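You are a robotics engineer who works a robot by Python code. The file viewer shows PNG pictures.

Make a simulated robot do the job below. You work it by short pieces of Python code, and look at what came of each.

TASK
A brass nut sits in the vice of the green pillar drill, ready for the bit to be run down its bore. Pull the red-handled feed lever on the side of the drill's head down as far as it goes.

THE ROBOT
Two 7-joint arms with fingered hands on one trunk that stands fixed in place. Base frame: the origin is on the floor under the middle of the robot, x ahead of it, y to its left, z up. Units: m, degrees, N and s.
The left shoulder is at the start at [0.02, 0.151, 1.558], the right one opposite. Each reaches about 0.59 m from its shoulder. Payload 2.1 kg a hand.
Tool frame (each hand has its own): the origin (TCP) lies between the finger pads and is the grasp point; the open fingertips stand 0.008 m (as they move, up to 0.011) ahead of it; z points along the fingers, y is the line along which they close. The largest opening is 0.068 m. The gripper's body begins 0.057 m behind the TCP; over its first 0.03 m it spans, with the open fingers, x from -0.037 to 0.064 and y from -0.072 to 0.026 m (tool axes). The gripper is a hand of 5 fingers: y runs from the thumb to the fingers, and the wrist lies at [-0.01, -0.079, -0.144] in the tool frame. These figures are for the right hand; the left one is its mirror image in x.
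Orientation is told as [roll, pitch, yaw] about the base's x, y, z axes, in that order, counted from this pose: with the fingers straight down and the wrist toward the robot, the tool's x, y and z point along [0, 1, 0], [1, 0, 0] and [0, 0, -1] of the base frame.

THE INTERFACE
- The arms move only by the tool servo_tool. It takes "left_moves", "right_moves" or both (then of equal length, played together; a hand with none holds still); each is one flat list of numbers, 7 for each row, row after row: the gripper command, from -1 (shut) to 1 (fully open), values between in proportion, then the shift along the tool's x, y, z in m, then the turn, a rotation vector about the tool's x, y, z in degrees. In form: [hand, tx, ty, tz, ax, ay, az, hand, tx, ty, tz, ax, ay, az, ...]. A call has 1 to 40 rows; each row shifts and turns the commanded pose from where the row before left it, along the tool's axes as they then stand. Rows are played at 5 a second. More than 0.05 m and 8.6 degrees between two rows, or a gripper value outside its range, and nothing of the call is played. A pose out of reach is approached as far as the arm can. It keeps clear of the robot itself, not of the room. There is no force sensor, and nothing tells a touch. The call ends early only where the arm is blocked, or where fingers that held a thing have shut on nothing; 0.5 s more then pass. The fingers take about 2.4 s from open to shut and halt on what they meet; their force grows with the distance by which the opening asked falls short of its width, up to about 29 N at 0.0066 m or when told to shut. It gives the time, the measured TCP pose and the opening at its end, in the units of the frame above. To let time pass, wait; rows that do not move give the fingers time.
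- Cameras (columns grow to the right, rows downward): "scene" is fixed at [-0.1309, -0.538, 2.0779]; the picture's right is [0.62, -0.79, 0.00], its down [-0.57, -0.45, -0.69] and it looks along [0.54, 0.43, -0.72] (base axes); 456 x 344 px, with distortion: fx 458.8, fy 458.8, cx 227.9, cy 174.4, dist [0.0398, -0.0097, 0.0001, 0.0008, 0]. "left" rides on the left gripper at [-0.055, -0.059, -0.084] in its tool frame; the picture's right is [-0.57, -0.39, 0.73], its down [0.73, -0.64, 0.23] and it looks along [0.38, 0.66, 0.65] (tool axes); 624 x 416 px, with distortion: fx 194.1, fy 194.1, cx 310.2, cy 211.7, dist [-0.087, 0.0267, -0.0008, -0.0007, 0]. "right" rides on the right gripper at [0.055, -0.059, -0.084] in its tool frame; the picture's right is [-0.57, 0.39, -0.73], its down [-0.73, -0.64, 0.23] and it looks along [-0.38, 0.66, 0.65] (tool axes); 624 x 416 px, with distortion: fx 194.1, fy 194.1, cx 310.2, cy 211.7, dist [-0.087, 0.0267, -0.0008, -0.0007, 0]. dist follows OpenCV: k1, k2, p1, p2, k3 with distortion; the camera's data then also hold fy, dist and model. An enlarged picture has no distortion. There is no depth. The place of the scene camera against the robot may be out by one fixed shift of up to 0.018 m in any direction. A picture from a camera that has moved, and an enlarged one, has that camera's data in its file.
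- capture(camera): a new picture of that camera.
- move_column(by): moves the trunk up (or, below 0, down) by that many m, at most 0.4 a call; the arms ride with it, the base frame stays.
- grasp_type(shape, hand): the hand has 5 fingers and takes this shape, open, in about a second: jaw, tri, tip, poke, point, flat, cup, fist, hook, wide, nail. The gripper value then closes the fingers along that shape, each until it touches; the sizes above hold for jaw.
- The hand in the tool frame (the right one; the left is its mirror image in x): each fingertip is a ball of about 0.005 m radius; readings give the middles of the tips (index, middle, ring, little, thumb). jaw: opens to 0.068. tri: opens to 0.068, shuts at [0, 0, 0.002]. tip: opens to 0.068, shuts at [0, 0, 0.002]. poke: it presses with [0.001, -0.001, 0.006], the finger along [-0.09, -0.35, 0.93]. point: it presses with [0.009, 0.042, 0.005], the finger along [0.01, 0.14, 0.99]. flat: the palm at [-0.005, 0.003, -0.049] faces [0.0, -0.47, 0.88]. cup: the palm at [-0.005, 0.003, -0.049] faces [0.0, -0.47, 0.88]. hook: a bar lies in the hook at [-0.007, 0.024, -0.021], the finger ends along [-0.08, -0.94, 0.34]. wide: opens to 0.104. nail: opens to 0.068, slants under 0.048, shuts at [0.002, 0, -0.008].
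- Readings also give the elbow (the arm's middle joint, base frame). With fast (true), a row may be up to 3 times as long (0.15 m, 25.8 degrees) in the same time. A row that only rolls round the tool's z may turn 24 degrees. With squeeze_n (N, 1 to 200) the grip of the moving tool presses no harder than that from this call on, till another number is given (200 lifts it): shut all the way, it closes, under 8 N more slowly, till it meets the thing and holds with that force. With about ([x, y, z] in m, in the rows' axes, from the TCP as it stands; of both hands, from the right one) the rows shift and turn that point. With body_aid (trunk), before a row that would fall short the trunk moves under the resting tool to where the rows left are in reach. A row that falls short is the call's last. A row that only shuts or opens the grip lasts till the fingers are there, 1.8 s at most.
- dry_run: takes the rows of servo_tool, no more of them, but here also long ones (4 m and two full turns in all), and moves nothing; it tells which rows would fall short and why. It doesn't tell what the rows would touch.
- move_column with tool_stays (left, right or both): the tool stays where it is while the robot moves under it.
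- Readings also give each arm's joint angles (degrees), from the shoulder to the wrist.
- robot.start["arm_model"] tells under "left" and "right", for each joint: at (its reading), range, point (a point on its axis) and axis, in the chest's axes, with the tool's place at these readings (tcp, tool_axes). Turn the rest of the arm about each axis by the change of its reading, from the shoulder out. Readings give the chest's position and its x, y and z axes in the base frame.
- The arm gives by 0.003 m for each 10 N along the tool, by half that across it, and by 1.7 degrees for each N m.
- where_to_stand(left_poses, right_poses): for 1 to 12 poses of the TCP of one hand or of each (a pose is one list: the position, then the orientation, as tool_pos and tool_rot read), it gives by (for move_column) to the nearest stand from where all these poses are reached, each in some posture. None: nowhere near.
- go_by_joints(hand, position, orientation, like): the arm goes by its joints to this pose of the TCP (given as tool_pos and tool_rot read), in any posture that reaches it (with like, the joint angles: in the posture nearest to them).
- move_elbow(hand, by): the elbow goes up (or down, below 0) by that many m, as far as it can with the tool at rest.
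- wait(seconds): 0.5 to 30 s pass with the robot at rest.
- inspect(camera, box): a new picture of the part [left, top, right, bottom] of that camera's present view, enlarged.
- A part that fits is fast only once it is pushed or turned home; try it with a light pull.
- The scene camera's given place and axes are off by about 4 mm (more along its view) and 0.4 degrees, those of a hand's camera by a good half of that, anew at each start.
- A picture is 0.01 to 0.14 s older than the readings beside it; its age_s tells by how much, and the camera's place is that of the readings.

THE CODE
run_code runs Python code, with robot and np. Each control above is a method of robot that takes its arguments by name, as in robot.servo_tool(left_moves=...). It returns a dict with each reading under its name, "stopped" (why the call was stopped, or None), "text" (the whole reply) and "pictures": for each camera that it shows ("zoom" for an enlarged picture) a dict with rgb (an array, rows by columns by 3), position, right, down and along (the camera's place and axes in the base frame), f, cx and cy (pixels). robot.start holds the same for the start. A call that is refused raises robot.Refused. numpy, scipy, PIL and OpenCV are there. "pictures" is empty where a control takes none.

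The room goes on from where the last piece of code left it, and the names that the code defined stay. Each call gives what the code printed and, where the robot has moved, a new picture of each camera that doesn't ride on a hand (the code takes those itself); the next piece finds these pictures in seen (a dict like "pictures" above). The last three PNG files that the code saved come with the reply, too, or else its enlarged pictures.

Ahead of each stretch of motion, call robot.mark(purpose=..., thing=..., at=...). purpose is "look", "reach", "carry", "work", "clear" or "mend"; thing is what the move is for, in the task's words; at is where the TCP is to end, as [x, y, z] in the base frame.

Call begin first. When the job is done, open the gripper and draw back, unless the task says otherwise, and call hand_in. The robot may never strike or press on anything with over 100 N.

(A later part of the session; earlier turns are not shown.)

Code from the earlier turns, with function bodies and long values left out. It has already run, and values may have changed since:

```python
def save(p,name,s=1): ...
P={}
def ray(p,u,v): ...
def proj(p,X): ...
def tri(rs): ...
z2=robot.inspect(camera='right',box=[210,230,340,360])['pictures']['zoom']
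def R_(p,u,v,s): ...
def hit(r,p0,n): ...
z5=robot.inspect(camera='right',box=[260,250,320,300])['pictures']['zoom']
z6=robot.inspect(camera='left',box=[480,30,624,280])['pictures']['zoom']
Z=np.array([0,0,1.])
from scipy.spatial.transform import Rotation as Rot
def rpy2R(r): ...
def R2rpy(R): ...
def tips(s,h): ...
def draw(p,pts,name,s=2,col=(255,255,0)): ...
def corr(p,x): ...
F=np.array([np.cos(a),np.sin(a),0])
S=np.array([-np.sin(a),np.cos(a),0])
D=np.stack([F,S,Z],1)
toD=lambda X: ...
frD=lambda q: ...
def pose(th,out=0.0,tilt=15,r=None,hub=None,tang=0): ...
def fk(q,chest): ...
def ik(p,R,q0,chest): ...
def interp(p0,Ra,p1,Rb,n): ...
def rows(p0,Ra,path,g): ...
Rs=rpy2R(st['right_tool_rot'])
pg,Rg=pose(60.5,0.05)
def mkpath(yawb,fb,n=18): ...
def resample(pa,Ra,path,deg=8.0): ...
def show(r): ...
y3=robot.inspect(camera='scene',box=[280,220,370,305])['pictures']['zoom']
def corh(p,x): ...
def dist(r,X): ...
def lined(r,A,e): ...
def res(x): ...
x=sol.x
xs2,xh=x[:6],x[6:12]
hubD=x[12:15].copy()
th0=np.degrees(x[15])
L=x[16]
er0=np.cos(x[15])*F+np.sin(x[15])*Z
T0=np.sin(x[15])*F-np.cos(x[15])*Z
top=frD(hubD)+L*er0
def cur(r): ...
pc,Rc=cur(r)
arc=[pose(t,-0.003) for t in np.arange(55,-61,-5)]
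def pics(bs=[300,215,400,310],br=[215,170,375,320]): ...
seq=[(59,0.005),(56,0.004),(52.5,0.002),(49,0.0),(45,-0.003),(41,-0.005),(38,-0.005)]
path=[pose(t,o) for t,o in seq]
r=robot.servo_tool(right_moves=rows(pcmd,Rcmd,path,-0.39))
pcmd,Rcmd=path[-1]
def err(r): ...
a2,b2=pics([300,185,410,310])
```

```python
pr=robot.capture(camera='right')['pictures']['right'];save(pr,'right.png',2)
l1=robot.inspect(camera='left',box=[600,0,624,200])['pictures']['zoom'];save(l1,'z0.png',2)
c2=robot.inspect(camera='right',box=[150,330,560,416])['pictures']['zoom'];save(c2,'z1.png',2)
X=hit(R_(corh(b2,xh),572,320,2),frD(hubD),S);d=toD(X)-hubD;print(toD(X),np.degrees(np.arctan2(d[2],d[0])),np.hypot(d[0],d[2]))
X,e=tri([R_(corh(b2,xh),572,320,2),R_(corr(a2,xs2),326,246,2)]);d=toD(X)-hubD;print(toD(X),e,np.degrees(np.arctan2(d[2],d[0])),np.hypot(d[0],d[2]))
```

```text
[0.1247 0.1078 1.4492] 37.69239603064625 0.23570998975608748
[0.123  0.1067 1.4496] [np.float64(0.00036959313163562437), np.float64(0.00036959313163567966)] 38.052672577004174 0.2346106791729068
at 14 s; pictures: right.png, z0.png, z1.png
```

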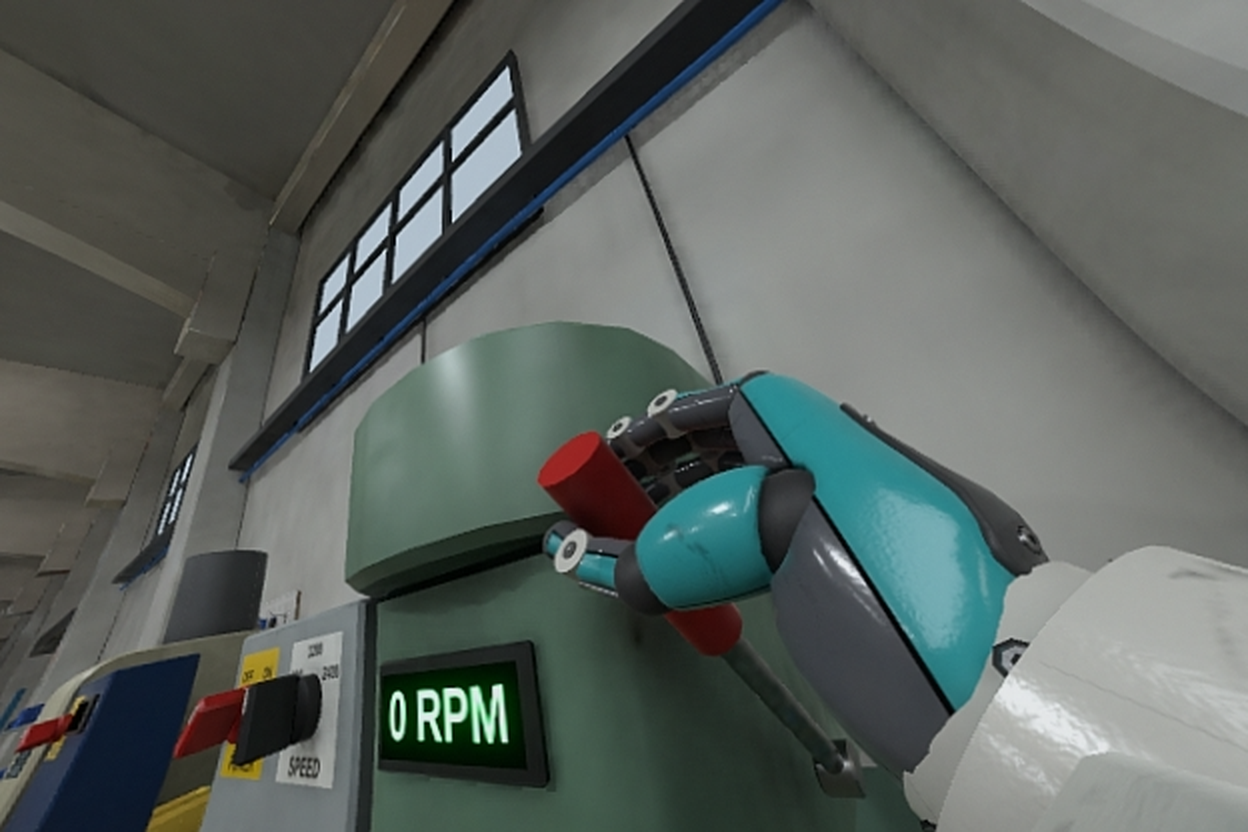

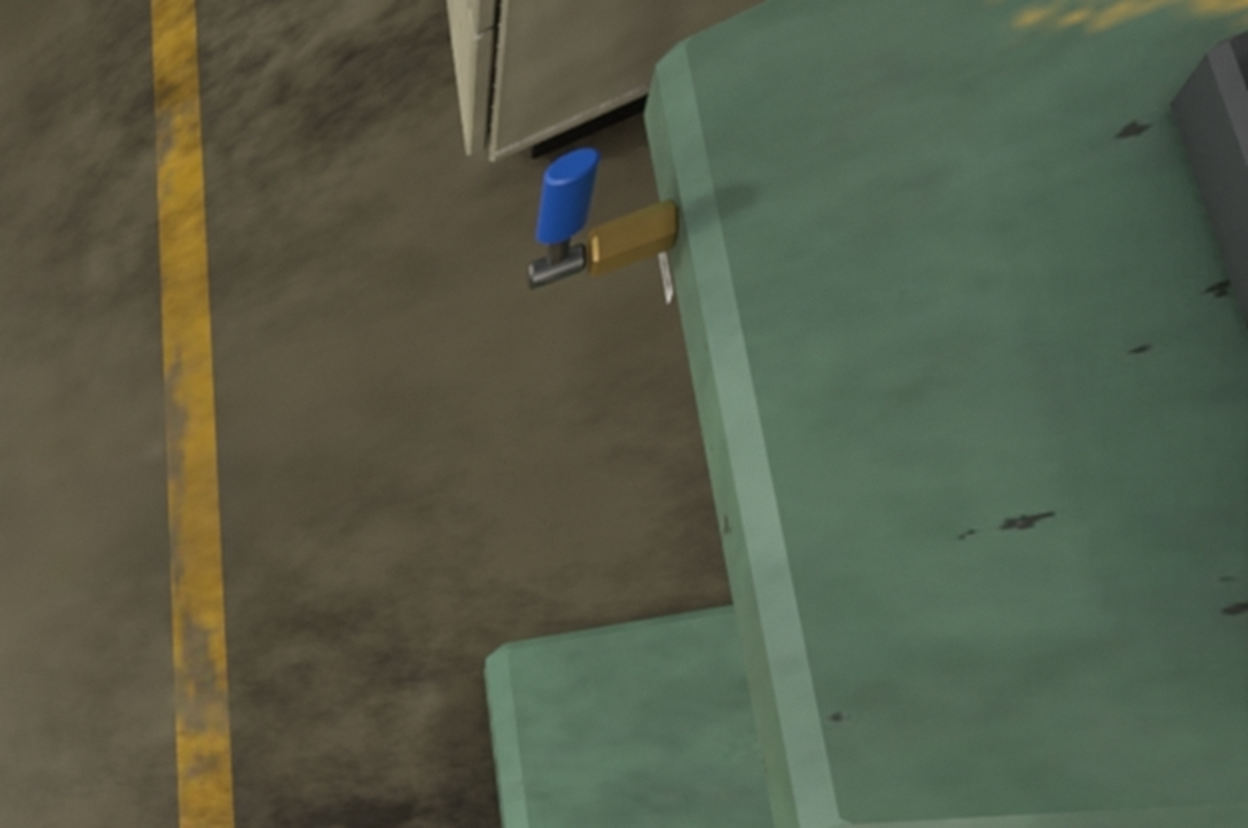

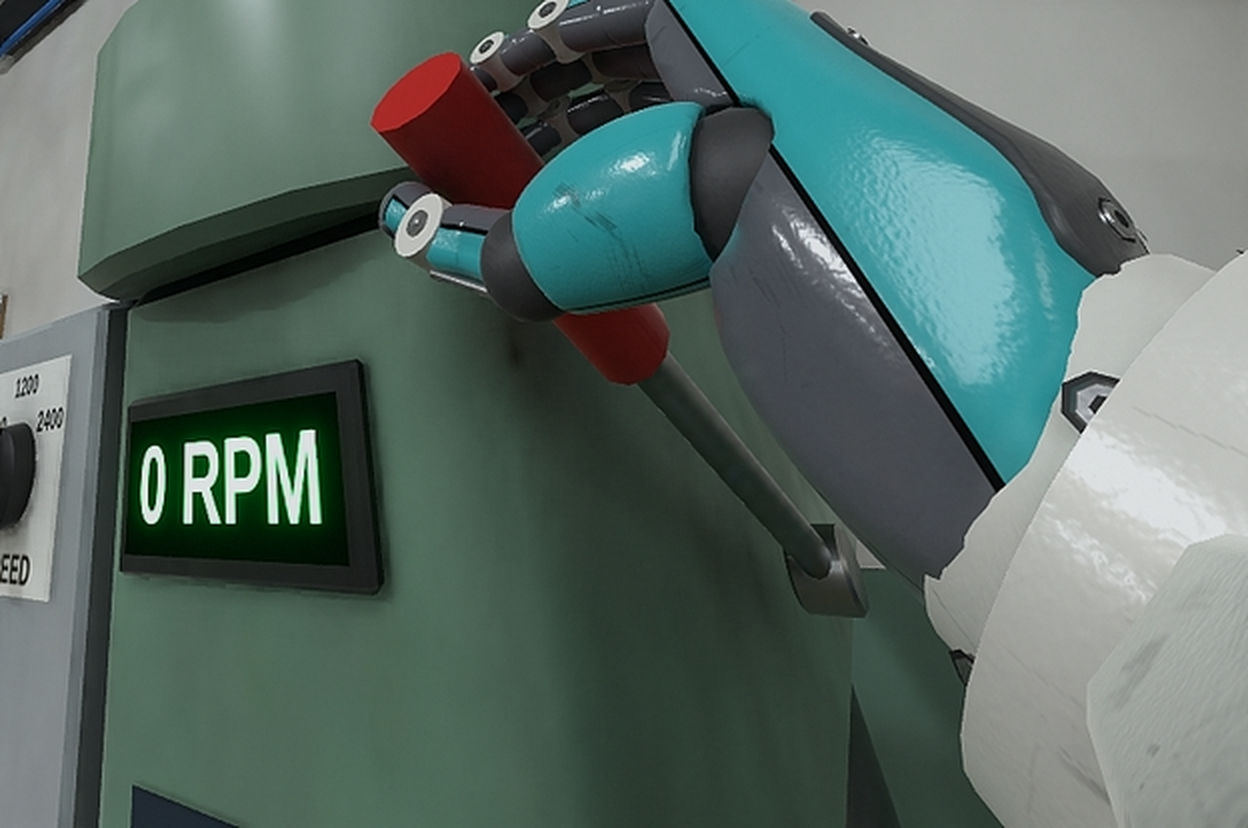

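```python
G=-0.48
def lag(r):
    p,R=cur(r);t=np.array(r['right_fingertips'])
    return (Rcmd.T@(p-pcmd))[1],t[:2,1].mean(),t[4,1]
def go(ts):
    global pcmd,Rcmd,r,th
    path=[pose(t,-0.005) for t in ts]
    r=robot.servo_tool(right_moves=rows(pcmd,Rcmd,path,G));pcmd,Rcmd=path[-1];th=ts[-1]
    print(th,r['clock'],r['stopped'],np.array(lag(r)),r['right_gripper_width']);err(r)
    a,b,c=lag(r)
    return r['stopped'] is not None or (a+0.0015)+(b-0.0145)>0.0035
robot.mark(purpose='work',thing='red-handled feed lever',at=list(map(float,pose(-20,-0.005)[0])))
hitstop=go([34,30,26,22,18,14])
while not hitstop and th>-20:
    hitstop=go([th-2.5,th-5])
show(r)
a3,b3=pics([240,210,370,330])
pr=robot.capture(camera='right')['pictures']['right'];save(pr,'right.png',2)
```

```text
14 15.8 None [-0.0002  0.0137 -0.0134] 0.0189
err tool [-0.0014 -0.0002 -0.0003] [-0.01 -0.34 -0.03] angle 14.26 r 0.2191
9 16.8 None [-0.0006  0.0135 -0.013 ] 0.0178
err tool [-0.0015 -0.0006 -0.001 ] [-0.19 -0.17 -0.19] angle 9.11 r 0.219
4 17.7 None [-0.0003  0.0136 -0.013 ] 0.0166
err tool [ 0.     -0.0003 -0.0002] [-0.13 -0.25 -0.13] angle 4.26 r 0.2206
-1 18.7 None [-0.0017  0.0137 -0.0121] 0.0182
err tool [-0.0002 -0.0017  0.0007] [-0.05 -0.3  -0.23] angle -1.05 r 0.2203
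-6 19.6 None [ 0.0005  0.0137 -0.0121] 0.0177
err tool [0.     0.0005 0.0001] [-0.02 -0.41  0.14] angle -5.52 r 0.2205
-11 20.6 None [-0.0003  0.0147 -0.012 ] 0.0169
err tool [ 0.0002 -0.0003  0.0006] [ 0.05 -0.35 -0.02] angle -10.69 r 0.2207
-16 21.5 None [-0.0017  0.0147 -0.014 ] 0.0181
err tool [ 0.0022 -0.0017 -0.0006] [-0.23 -0.23 -0.2 ] angle -16.12 r 0.2227
-21 22.5 None [ 0.0007  0.0147 -0.0128] 0.0194
err tool [0.0007 0.0007 0.0002] [ 0.03 -0.06 -0.25] angle -20.47 r 0.2212
t 22.5 stopped None pos [0.3875, -0.3731, 1.2277] D [0.1454, 0.1029, 1.2277] rot [-123.7, -64.2, 81.2] w 0.0194
 q [17.4, 58.4, -37.4, 78.5, -97.9, -74.0, 119.6] elbowD [-0.0413  0.3508  1.2111] chest [0.0092, -0.0011, 1.3284]
 tips [[0.0038, 0.0152, 0.0033], [-0.0073, 0.0142, 0.003], [-0.0184, 0.0152, 0.0009], [-0.0281, 0.0137, -0.008], [-0.0002, -0.0128, 0.0011]]
at 22 s; pictures: scene, z0.png, z1.png, right.png
```

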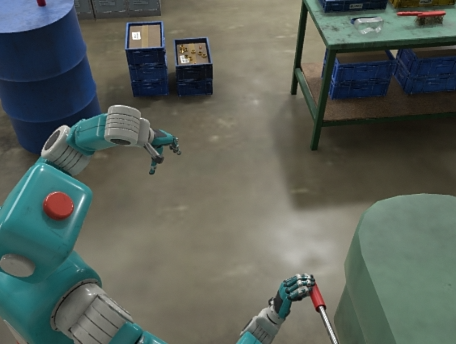

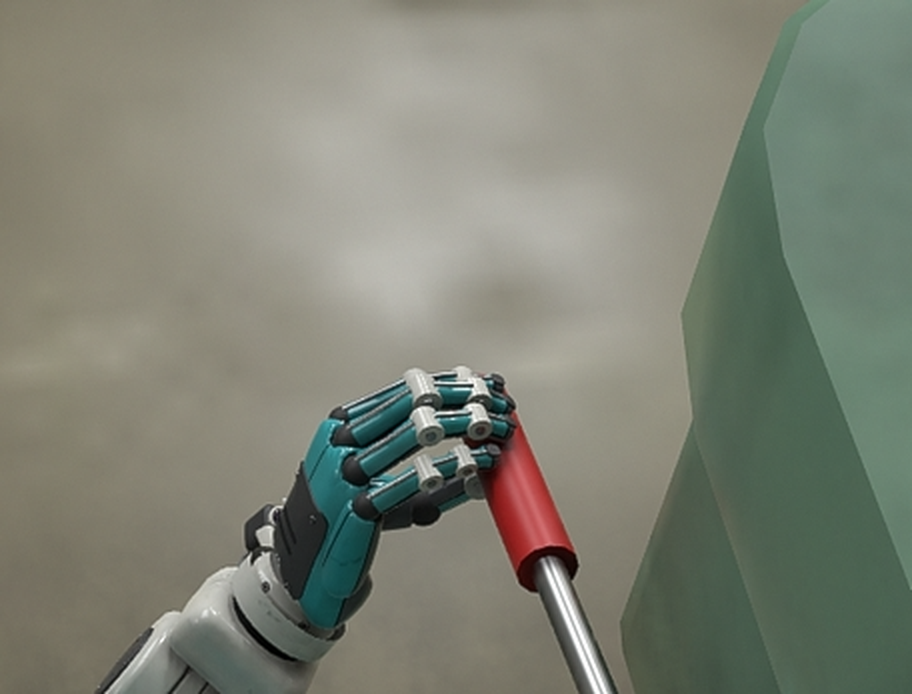

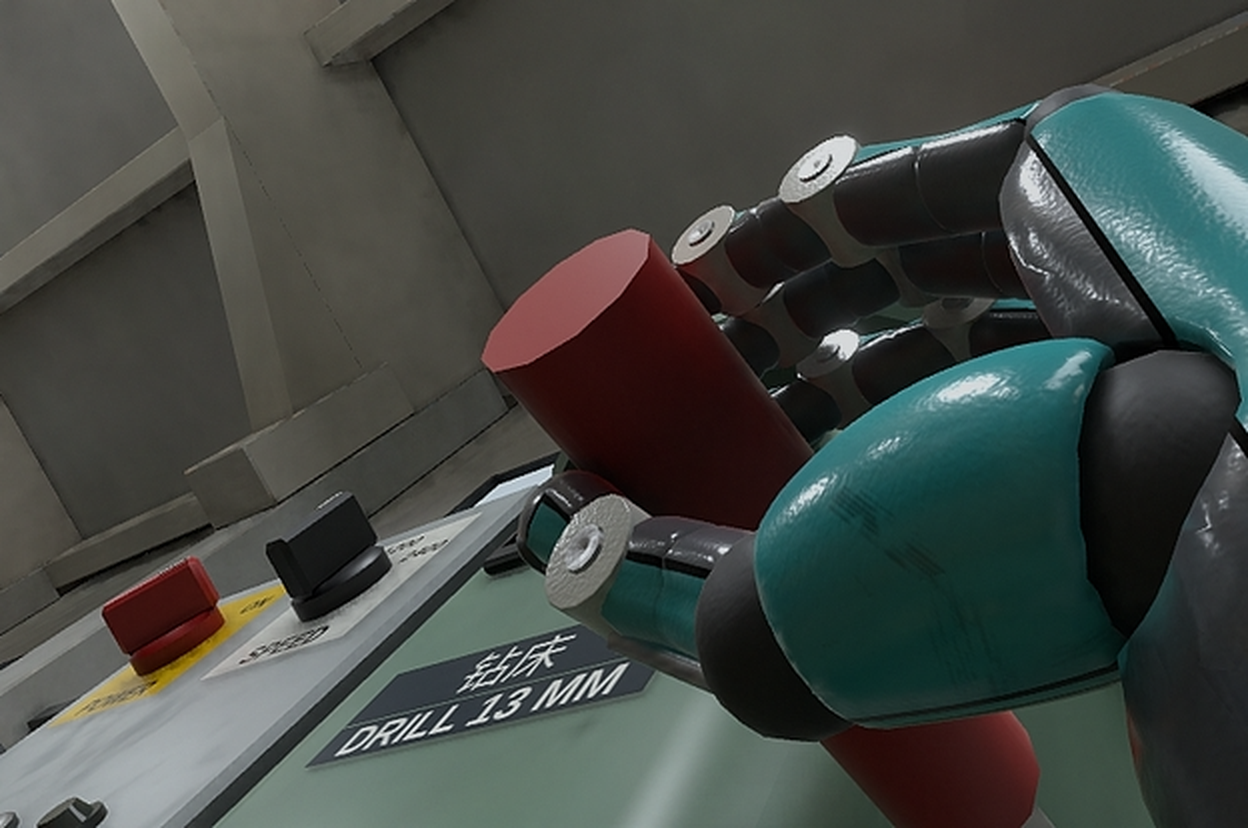

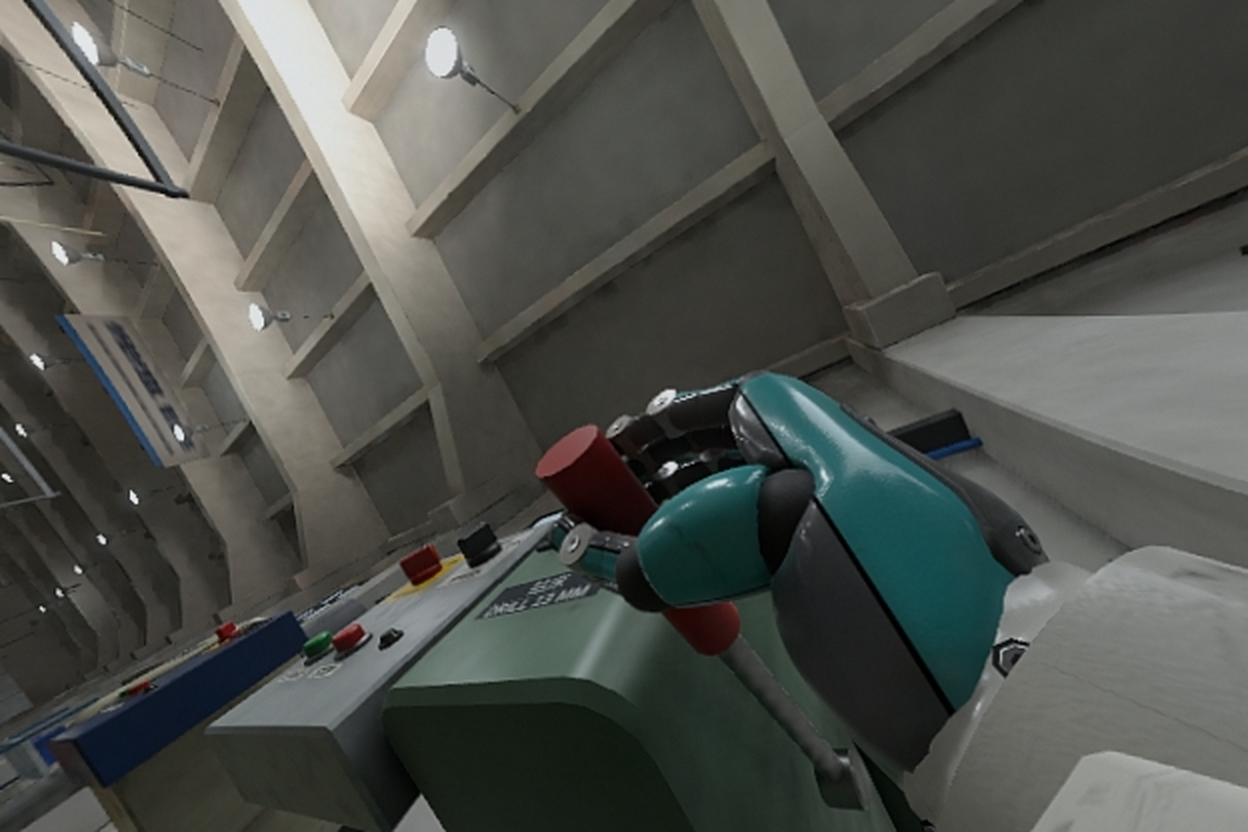

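```python
c3=robot.inspect(camera='right',box=[0,400,624,416])['pictures']['zoom'];save(c3,'z1.png',2)
for t in (-30,-45,-60,-75):
    p,R=pose(t,-0.005);print(t,toD(p),'wrist',toD(p+R@[-.01,-.079,-.144]),'cam',toD(p+R@[.055,-.059,-.084]))
print(robot.dry_run(right_moves=rows(pcmd,Rcmd,[pose(t,-0.005) for t in range(-25,-81,-5)],G))['text'])
```

```text
-30 [0.1298 0.1029 1.1959] wrist [0.0644 0.2216 1.1025] cam [0.1381 0.1688 1.1002]
-45 [0.0951 0.1029 1.15  ] wrist [0.0077 0.2216 1.0768] cam [0.0783 0.1688 1.0555]
-60 [0.0496 0.1029 1.1147] wrist [-0.0538  0.2216  1.0666] cam [0.0089 0.1688 1.0277]
-75 [-0.0034  0.1029  1.0924] wrist [-0.1157  0.2216  1.0726] cam [-0.0653  0.1688  1.0189]
every row is in reach
right fingertips at the last pose, as now bent (base frame): [[0.279, -0.48, 1.085], [0.277, -0.482, 1.096], [0.274, -0.482, 1.106], [0.264, -0.48, 1.116], [0.263, -0.504, 1.084]]
at 22 s; pictures: scene, z1.png
```

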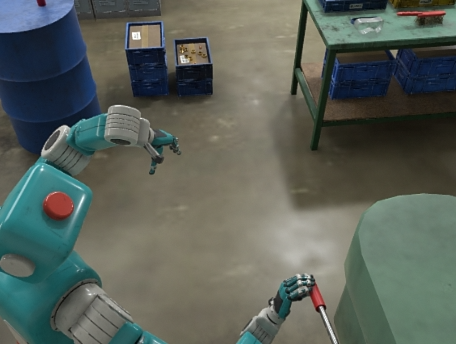

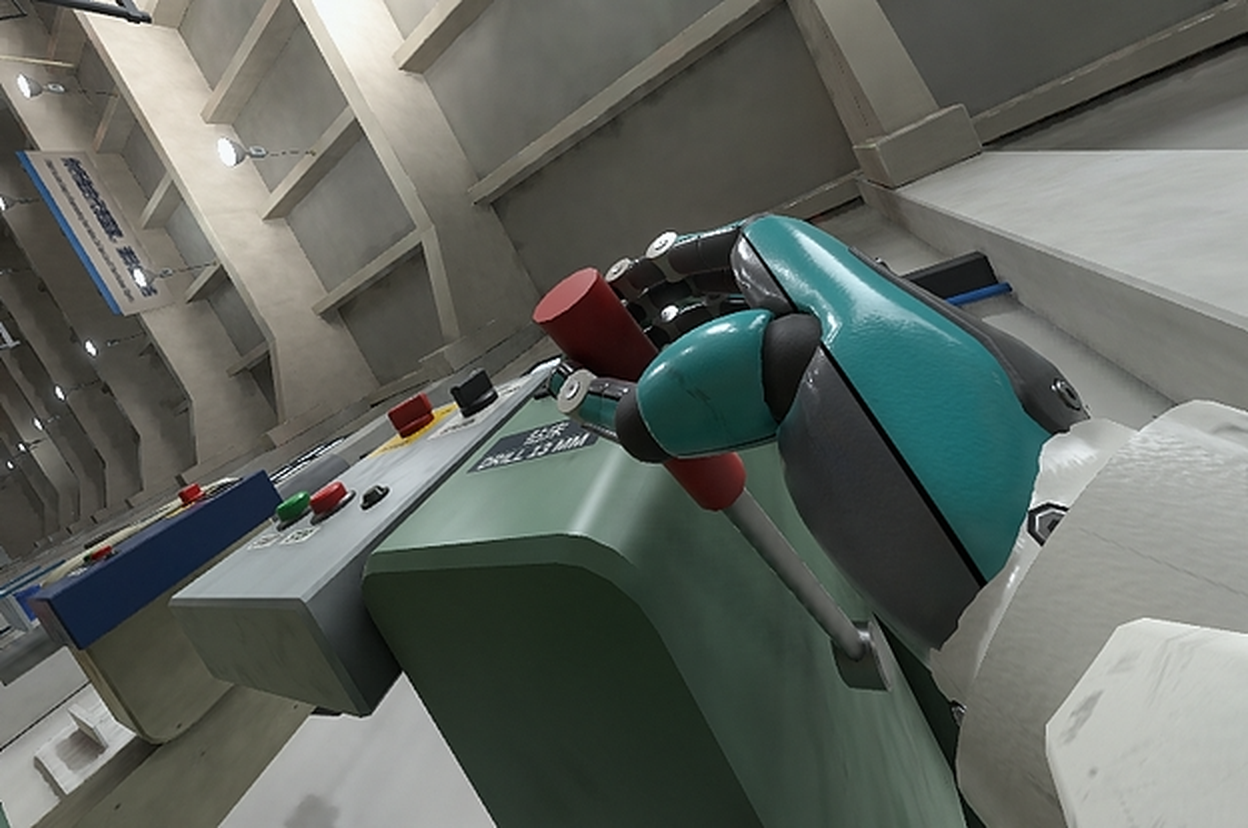

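```python
print((proj(c3,[frD([0,0,z]) for z in (1.23,1.2,1.15,1.1)])+.5)*2)
robot.mark(purpose='work',thing='red-handled feed lever',at=list(map(float,pose(-45,-0.005)[0])))
while not hitstop and th>-55:
    hitstop=go([th-2.5,th-5])
show(r)
a4,b4=pics([230,260,340,344])
c4=robot.inspect(camera='right',box=[0,400,624,416])['pictures']['zoom'];save(c4,'z2.png',2)
```

```text
[[ 567.6373  704.2256]
 [ 527.1339  805.2767]
 [ 411.9809 1092.5704]
 [ 115.0312 1833.4261]]
-26 23.4 None [0.0071 0.0257 0.0007] 0.0279
err tool [0.0006 0.0071 0.0013] [-0.36 -0.46 -0.08] angle -23.81 r 0.2213
t 23.4 stopped None pos [0.3837, -0.376, 1.2157] D [0.1407, 0.1035, 1.2157] rot [-118.9, -60.0, 76.8] w 0.0279
 q [16.6, 59.6, -38.9, 75.0, -100.2, -73.8, 121.3] elbowD [-0.0473  0.3506  1.2121] chest [0.0085, 0.0047, 1.3283]
 tips [[0.0018, 0.0266, 0.0034], [-0.0081, 0.0248, 0.0057], [-0.0189, 0.0252, 0.0013], [-0.0289, 0.0189, -0.0081], [0.0007, 0.0007, -0.0025]]
at 23 s; pictures: scene, z0.png, z1.png, z2.png
```

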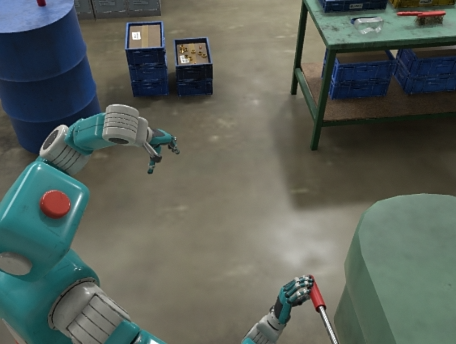

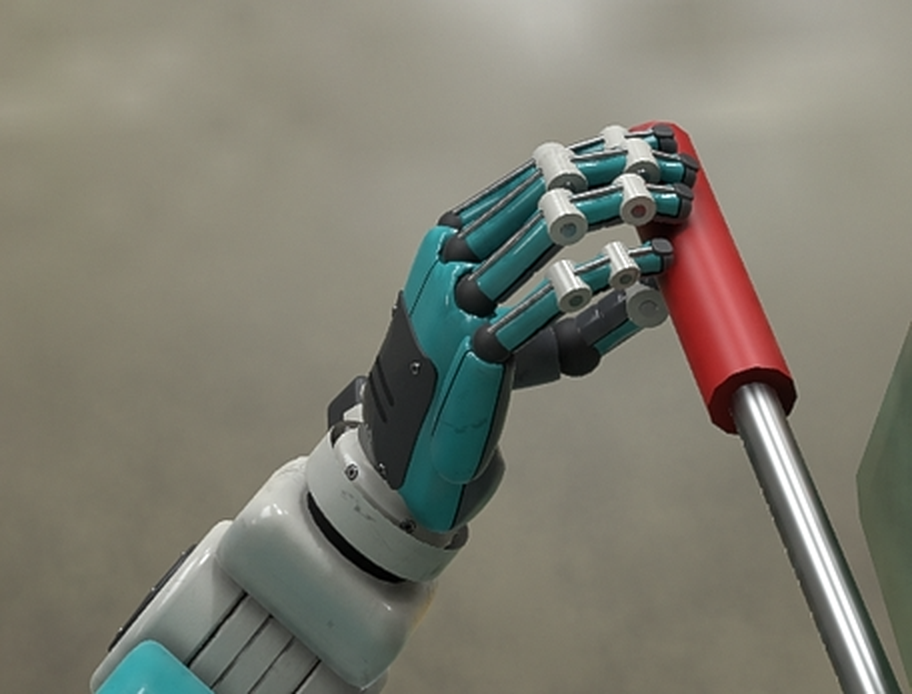

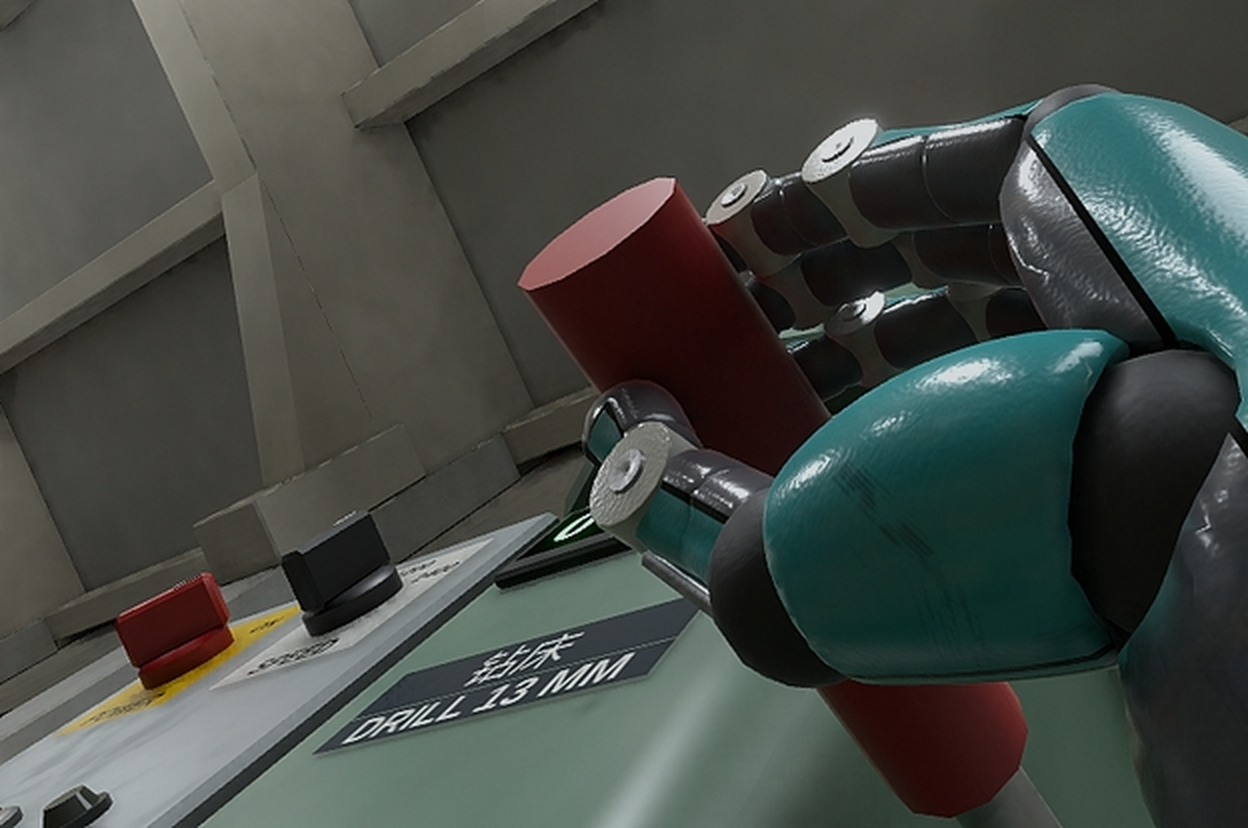

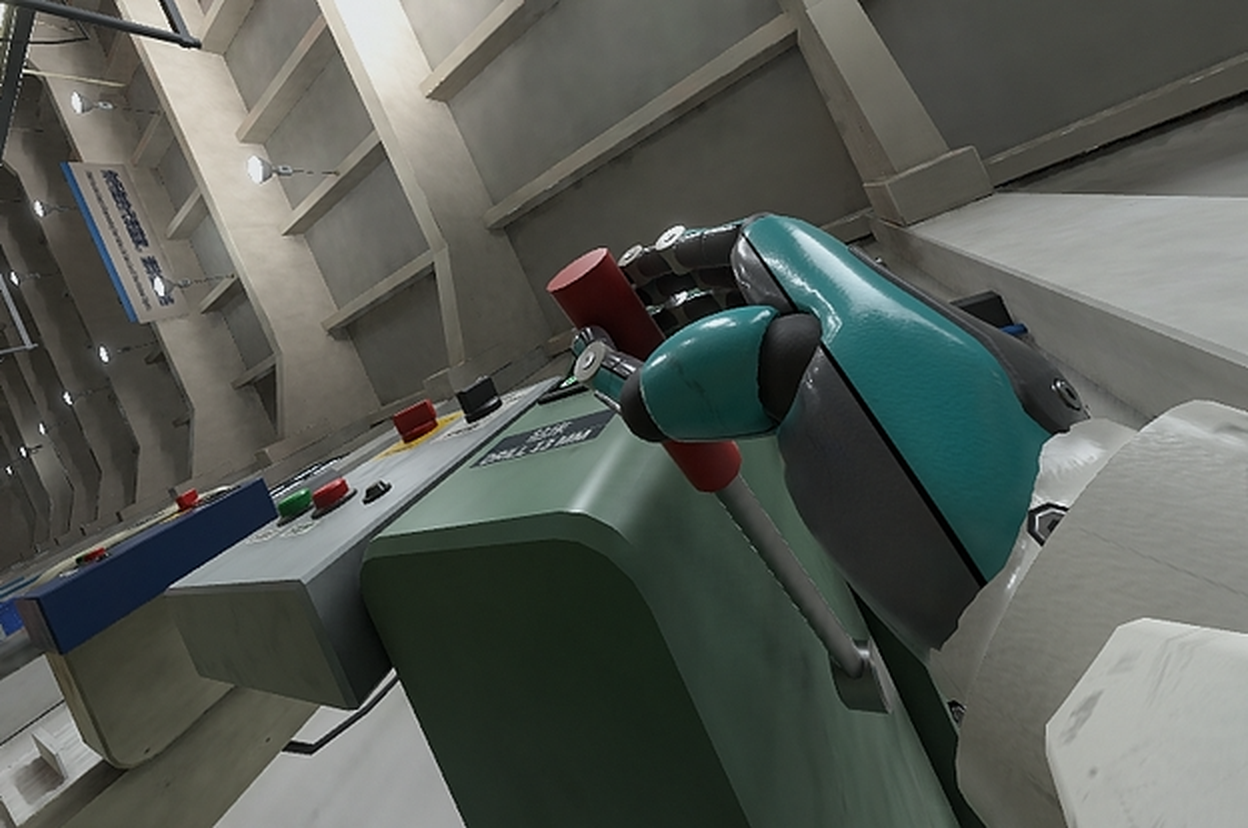

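```python
def ang(X): d=toD(X)-hubD;return np.degrees(np.arctan2(d[2],d[0])).round(2),np.hypot(d[0],d[2]).round(4)
for p,uv in [(a3,(548,567)),(a4,(752,400))]:
    print('scene',ang(hit(R_(corr(p,xs2),*uv,2),frD(hubD),S)),R_(p,*uv,2)[1])
for p,uv in [(b3,(567,300)),(b4,(597,234))]: print('hand',ang(hit(R_(corh(p,xh),*uv,2),frD(hubD),S)))
pa,Ra=pose(-24,0.0);pb,Rb=pose(-23,0.02);pc_,Rc_=pose(-22,0.045)
pe=frD([0.17,0.215,1.21]);Re=Rot.from_rotvec(F*np.radians(40)).as_matrix()@pose(-10)[1]
outp=[(pa,Ra),(pb,Rb),(pc_,Rc_)]+interp(pc_,Rc_,pe,Re,6)
print(Re[:,2]@D,'wrist',toD(pe+Re@[-.01,-.079,-.144]),pe+Re@[-.01,-.079,-.144],pe)
cam=dict(P['right']);cam['position']=pe+Re@[.055,-.059,-.084]
for k in('right','down','along'):cam[k]=Re@Rs.T@P['right'][k]
print(proj(cam,[frD([0,0,0.92]),frD([0,0,1.1]),frD(hubD),pose(-20.5)[0]]))
print(robot.dry_run(right_moves=rows(pcmd,Rcmd,outp,1))['text'])
```

```text
scene (np.float64(-21.16), np.float64(0.1514)) [ 0.4737  0.1301 -0.871 ]
scene (np.float64(-21.67), np.float64(0.152)) [ 0.4731  0.13   -0.8714]
hand (np.float64(-20.7), np.float64(0.2389))
hand (np.float64(-20.82), np.float64(0.2383))
[ 0.0449 -0.9038 -0.4256] wrist [0.1404 0.3767 1.2019] [ 0.191  -0.1824  1.2019] [ 0.3259 -0.2763  1.21  ]
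[[135.2232 471.4994]
 [254.5502 350.4394]
 [395.7592 311.252 ]
 [286.165  242.0813]]
every row is in reach
right fingertips at the last pose, as now bent (base frame): [[0.34, -0.282, 1.23], [0.335, -0.291, 1.23], [0.325, -0.297, 1.233], [0.31, -0.298, 1.233], [0.325, -0.275, 1.209]]
at 23 s; pictures: scene
```

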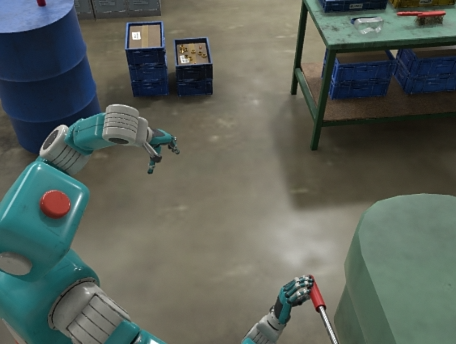

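```python
pe=frD([0.19,0.205,1.19])
outp=[(pcmd,Rcmd),pose(-24.5,0.0),(pb,Rb),(pc_,Rc_)]+interp(pc_,Rc_,pe,Re,6)
rw=rows(pcmd,Rcmd,outp,1);rw[1:7]=[0.0]*6
d=robot.dry_run(right_moves=rw)['text'];print(d)
if d.startswith('every'):
    robot.mark(purpose='clear',thing='red-handled feed lever',at=list(map(float,pe)))
    r=robot.servo_tool(right_moves=rw);show(r);pcmd,Rcmd=outp[-1]
    a5=robot.inspect(camera='scene',box=[230,260,340,344])['pictures']['zoom'];save(a5,'z0.png',2)
    pr=robot.capture(camera='right')['pictures']['right'];save(pr,'right.png',2)
    c5=robot.inspect(camera='right',box=[60,390,400,416])['pictures']['zoom'];save(c5,'z2.png',2)
```

```text
every row is in reach
right fingertips at the last pose, as now bent (base frame): [[0.361, -0.275, 1.211], [0.356, -0.284, 1.21], [0.346, -0.29, 1.214], [0.332, -0.291, 1.213], [0.347, -0.268, 1.19]]
t 27.9 stopped None pos [0.3476, -0.2726, 1.1889] D [0.188, 0.2023, 1.1889] rot [-17.5, -63.7, -22.9] w 0.0652
 q [6.1, 51.5, -32.9, 126.1, -56.5, -83.8, 78.6] elbowD [-0.0466  0.3772  1.1828] chest [0.0081, -0.0013, 1.329]
 tips [[0.0043, 0.0372, 0.0023], [-0.0067, 0.0391, 0.0021], [-0.0179, 0.039, -0.0002], [-0.0294, 0.0367, -0.0128], [0.0, -0.04, 0.0008]]
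at 28 s; pictures: scene, z0.png, right.png, z2.png
```

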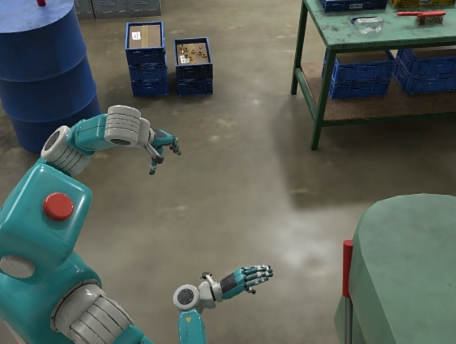

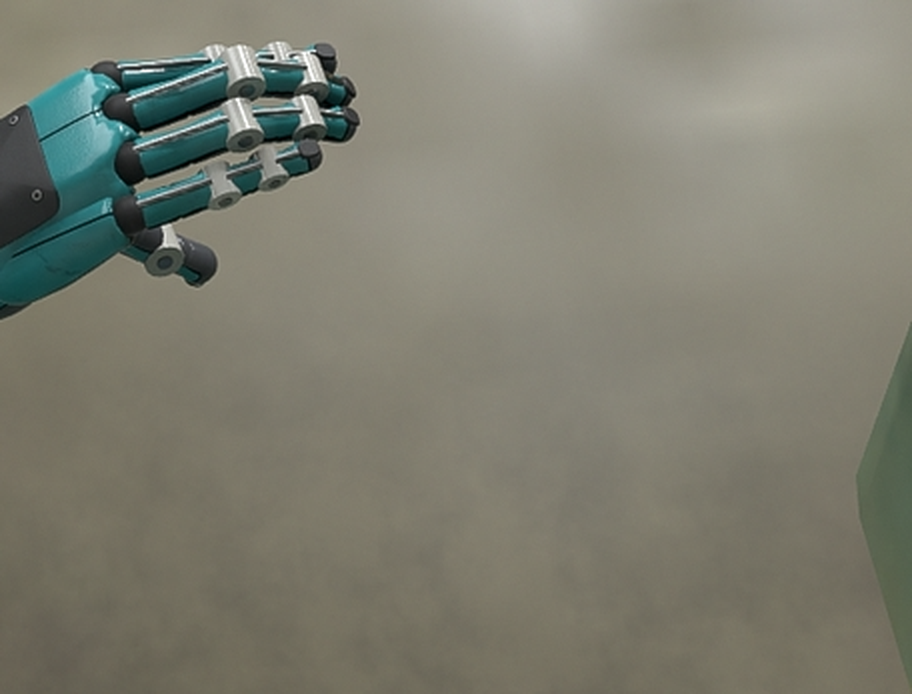

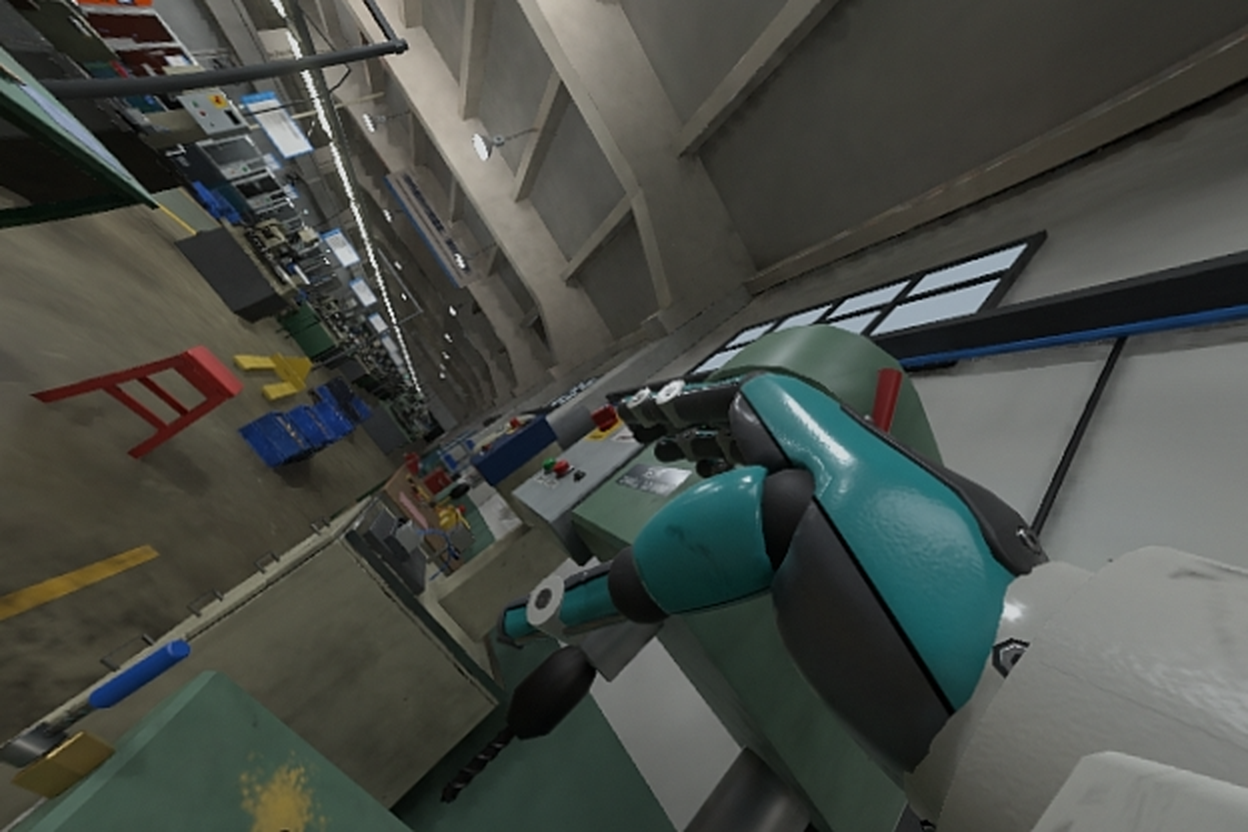

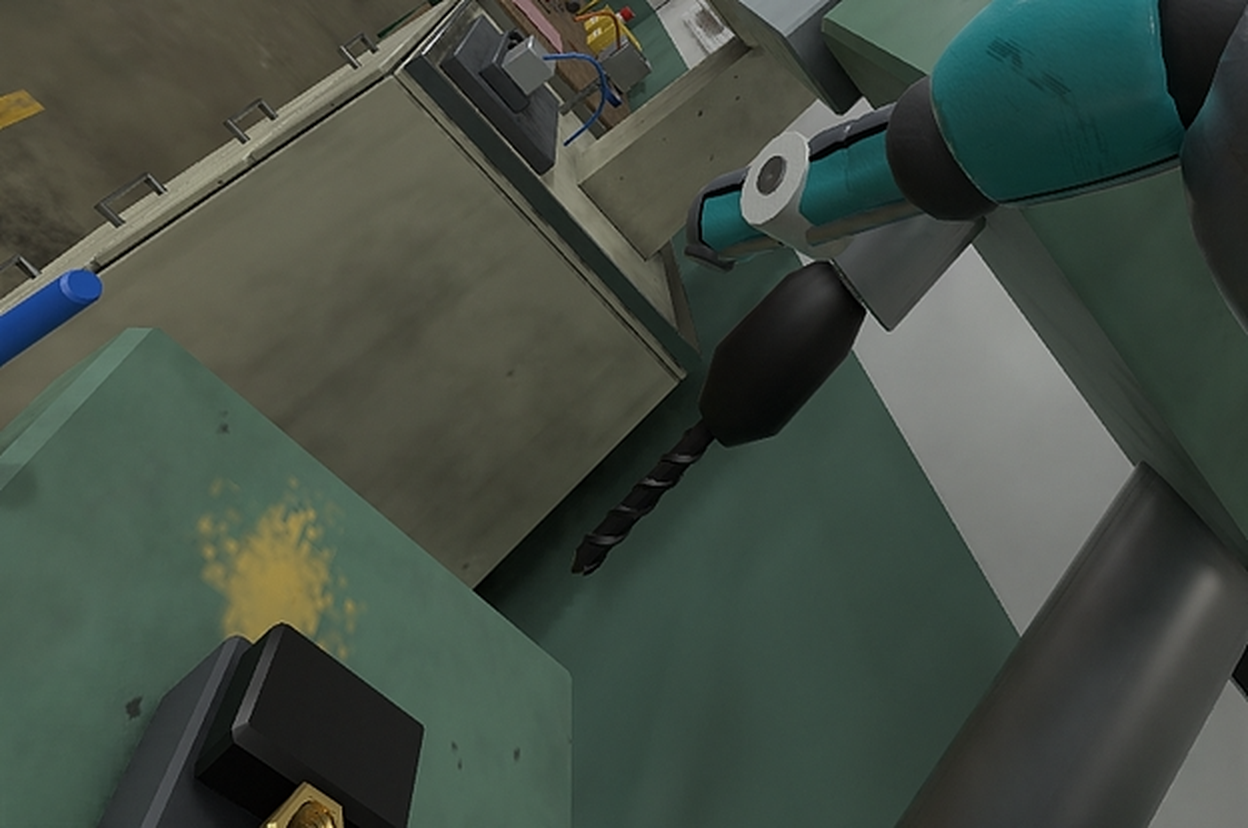

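```python
c6=robot.inspect(camera='right',box=[0,408,260,416])['pictures']['zoom'];save(c6,'z0.png',2)
c7=robot.inspect(camera='right',box=[200,290,340,416])['pictures']['zoom'];save(c7,'z1.png',2)
c5c=corh(c5,xh)
o=c5c['position'];nn=frD([0,0,0])-o;nn[2]=0;nn/=np.linalg.norm(nn)
print('cam',toD(o))
for name,uv in [('tip',(577,573)),('bit top',(705,432)),('chuck top',(845,282)),('nut',(300,828))]:
    print(name,toD(hit(R_(c5c,*uv,2),frD([0,0,0]),nn)),toD(hit(R_(c5c,*uv,2),frD([0,0,0]),F)))
print('nut start',toD(tri([R_(z6,1210,282,2),R_(corh(z2,xh),191,252,1.5)])[0]))
c8=robot.inspect(camera='right',box=[0,408,420,416])['pictures']['zoom'];draw(corh(c8,xh),[frD([0,0,z]) for z in (0.92,1.0,1.05,1.1,1.15,1.2)],'z2.png')
```

```text
cam [0.2269 0.3091 1.1654]
tip [ 0.0001 -0.0001  1.0063] [ 0.     -0.0003  1.0062]
bit top [ 0.0016 -0.0012  1.0683] [ 0.     -0.0034  1.0676]
chuck top [ 0.0025 -0.0018  1.1486] [ 0.     -0.0052  1.1484]
nut [ 0.0067 -0.0049  0.9051] [-0.     -0.0145  0.8972]
nut start [-0.0025 -0.0049  0.9114]
at 28 s; pictures: z0.png, z1.png, z2.png
```

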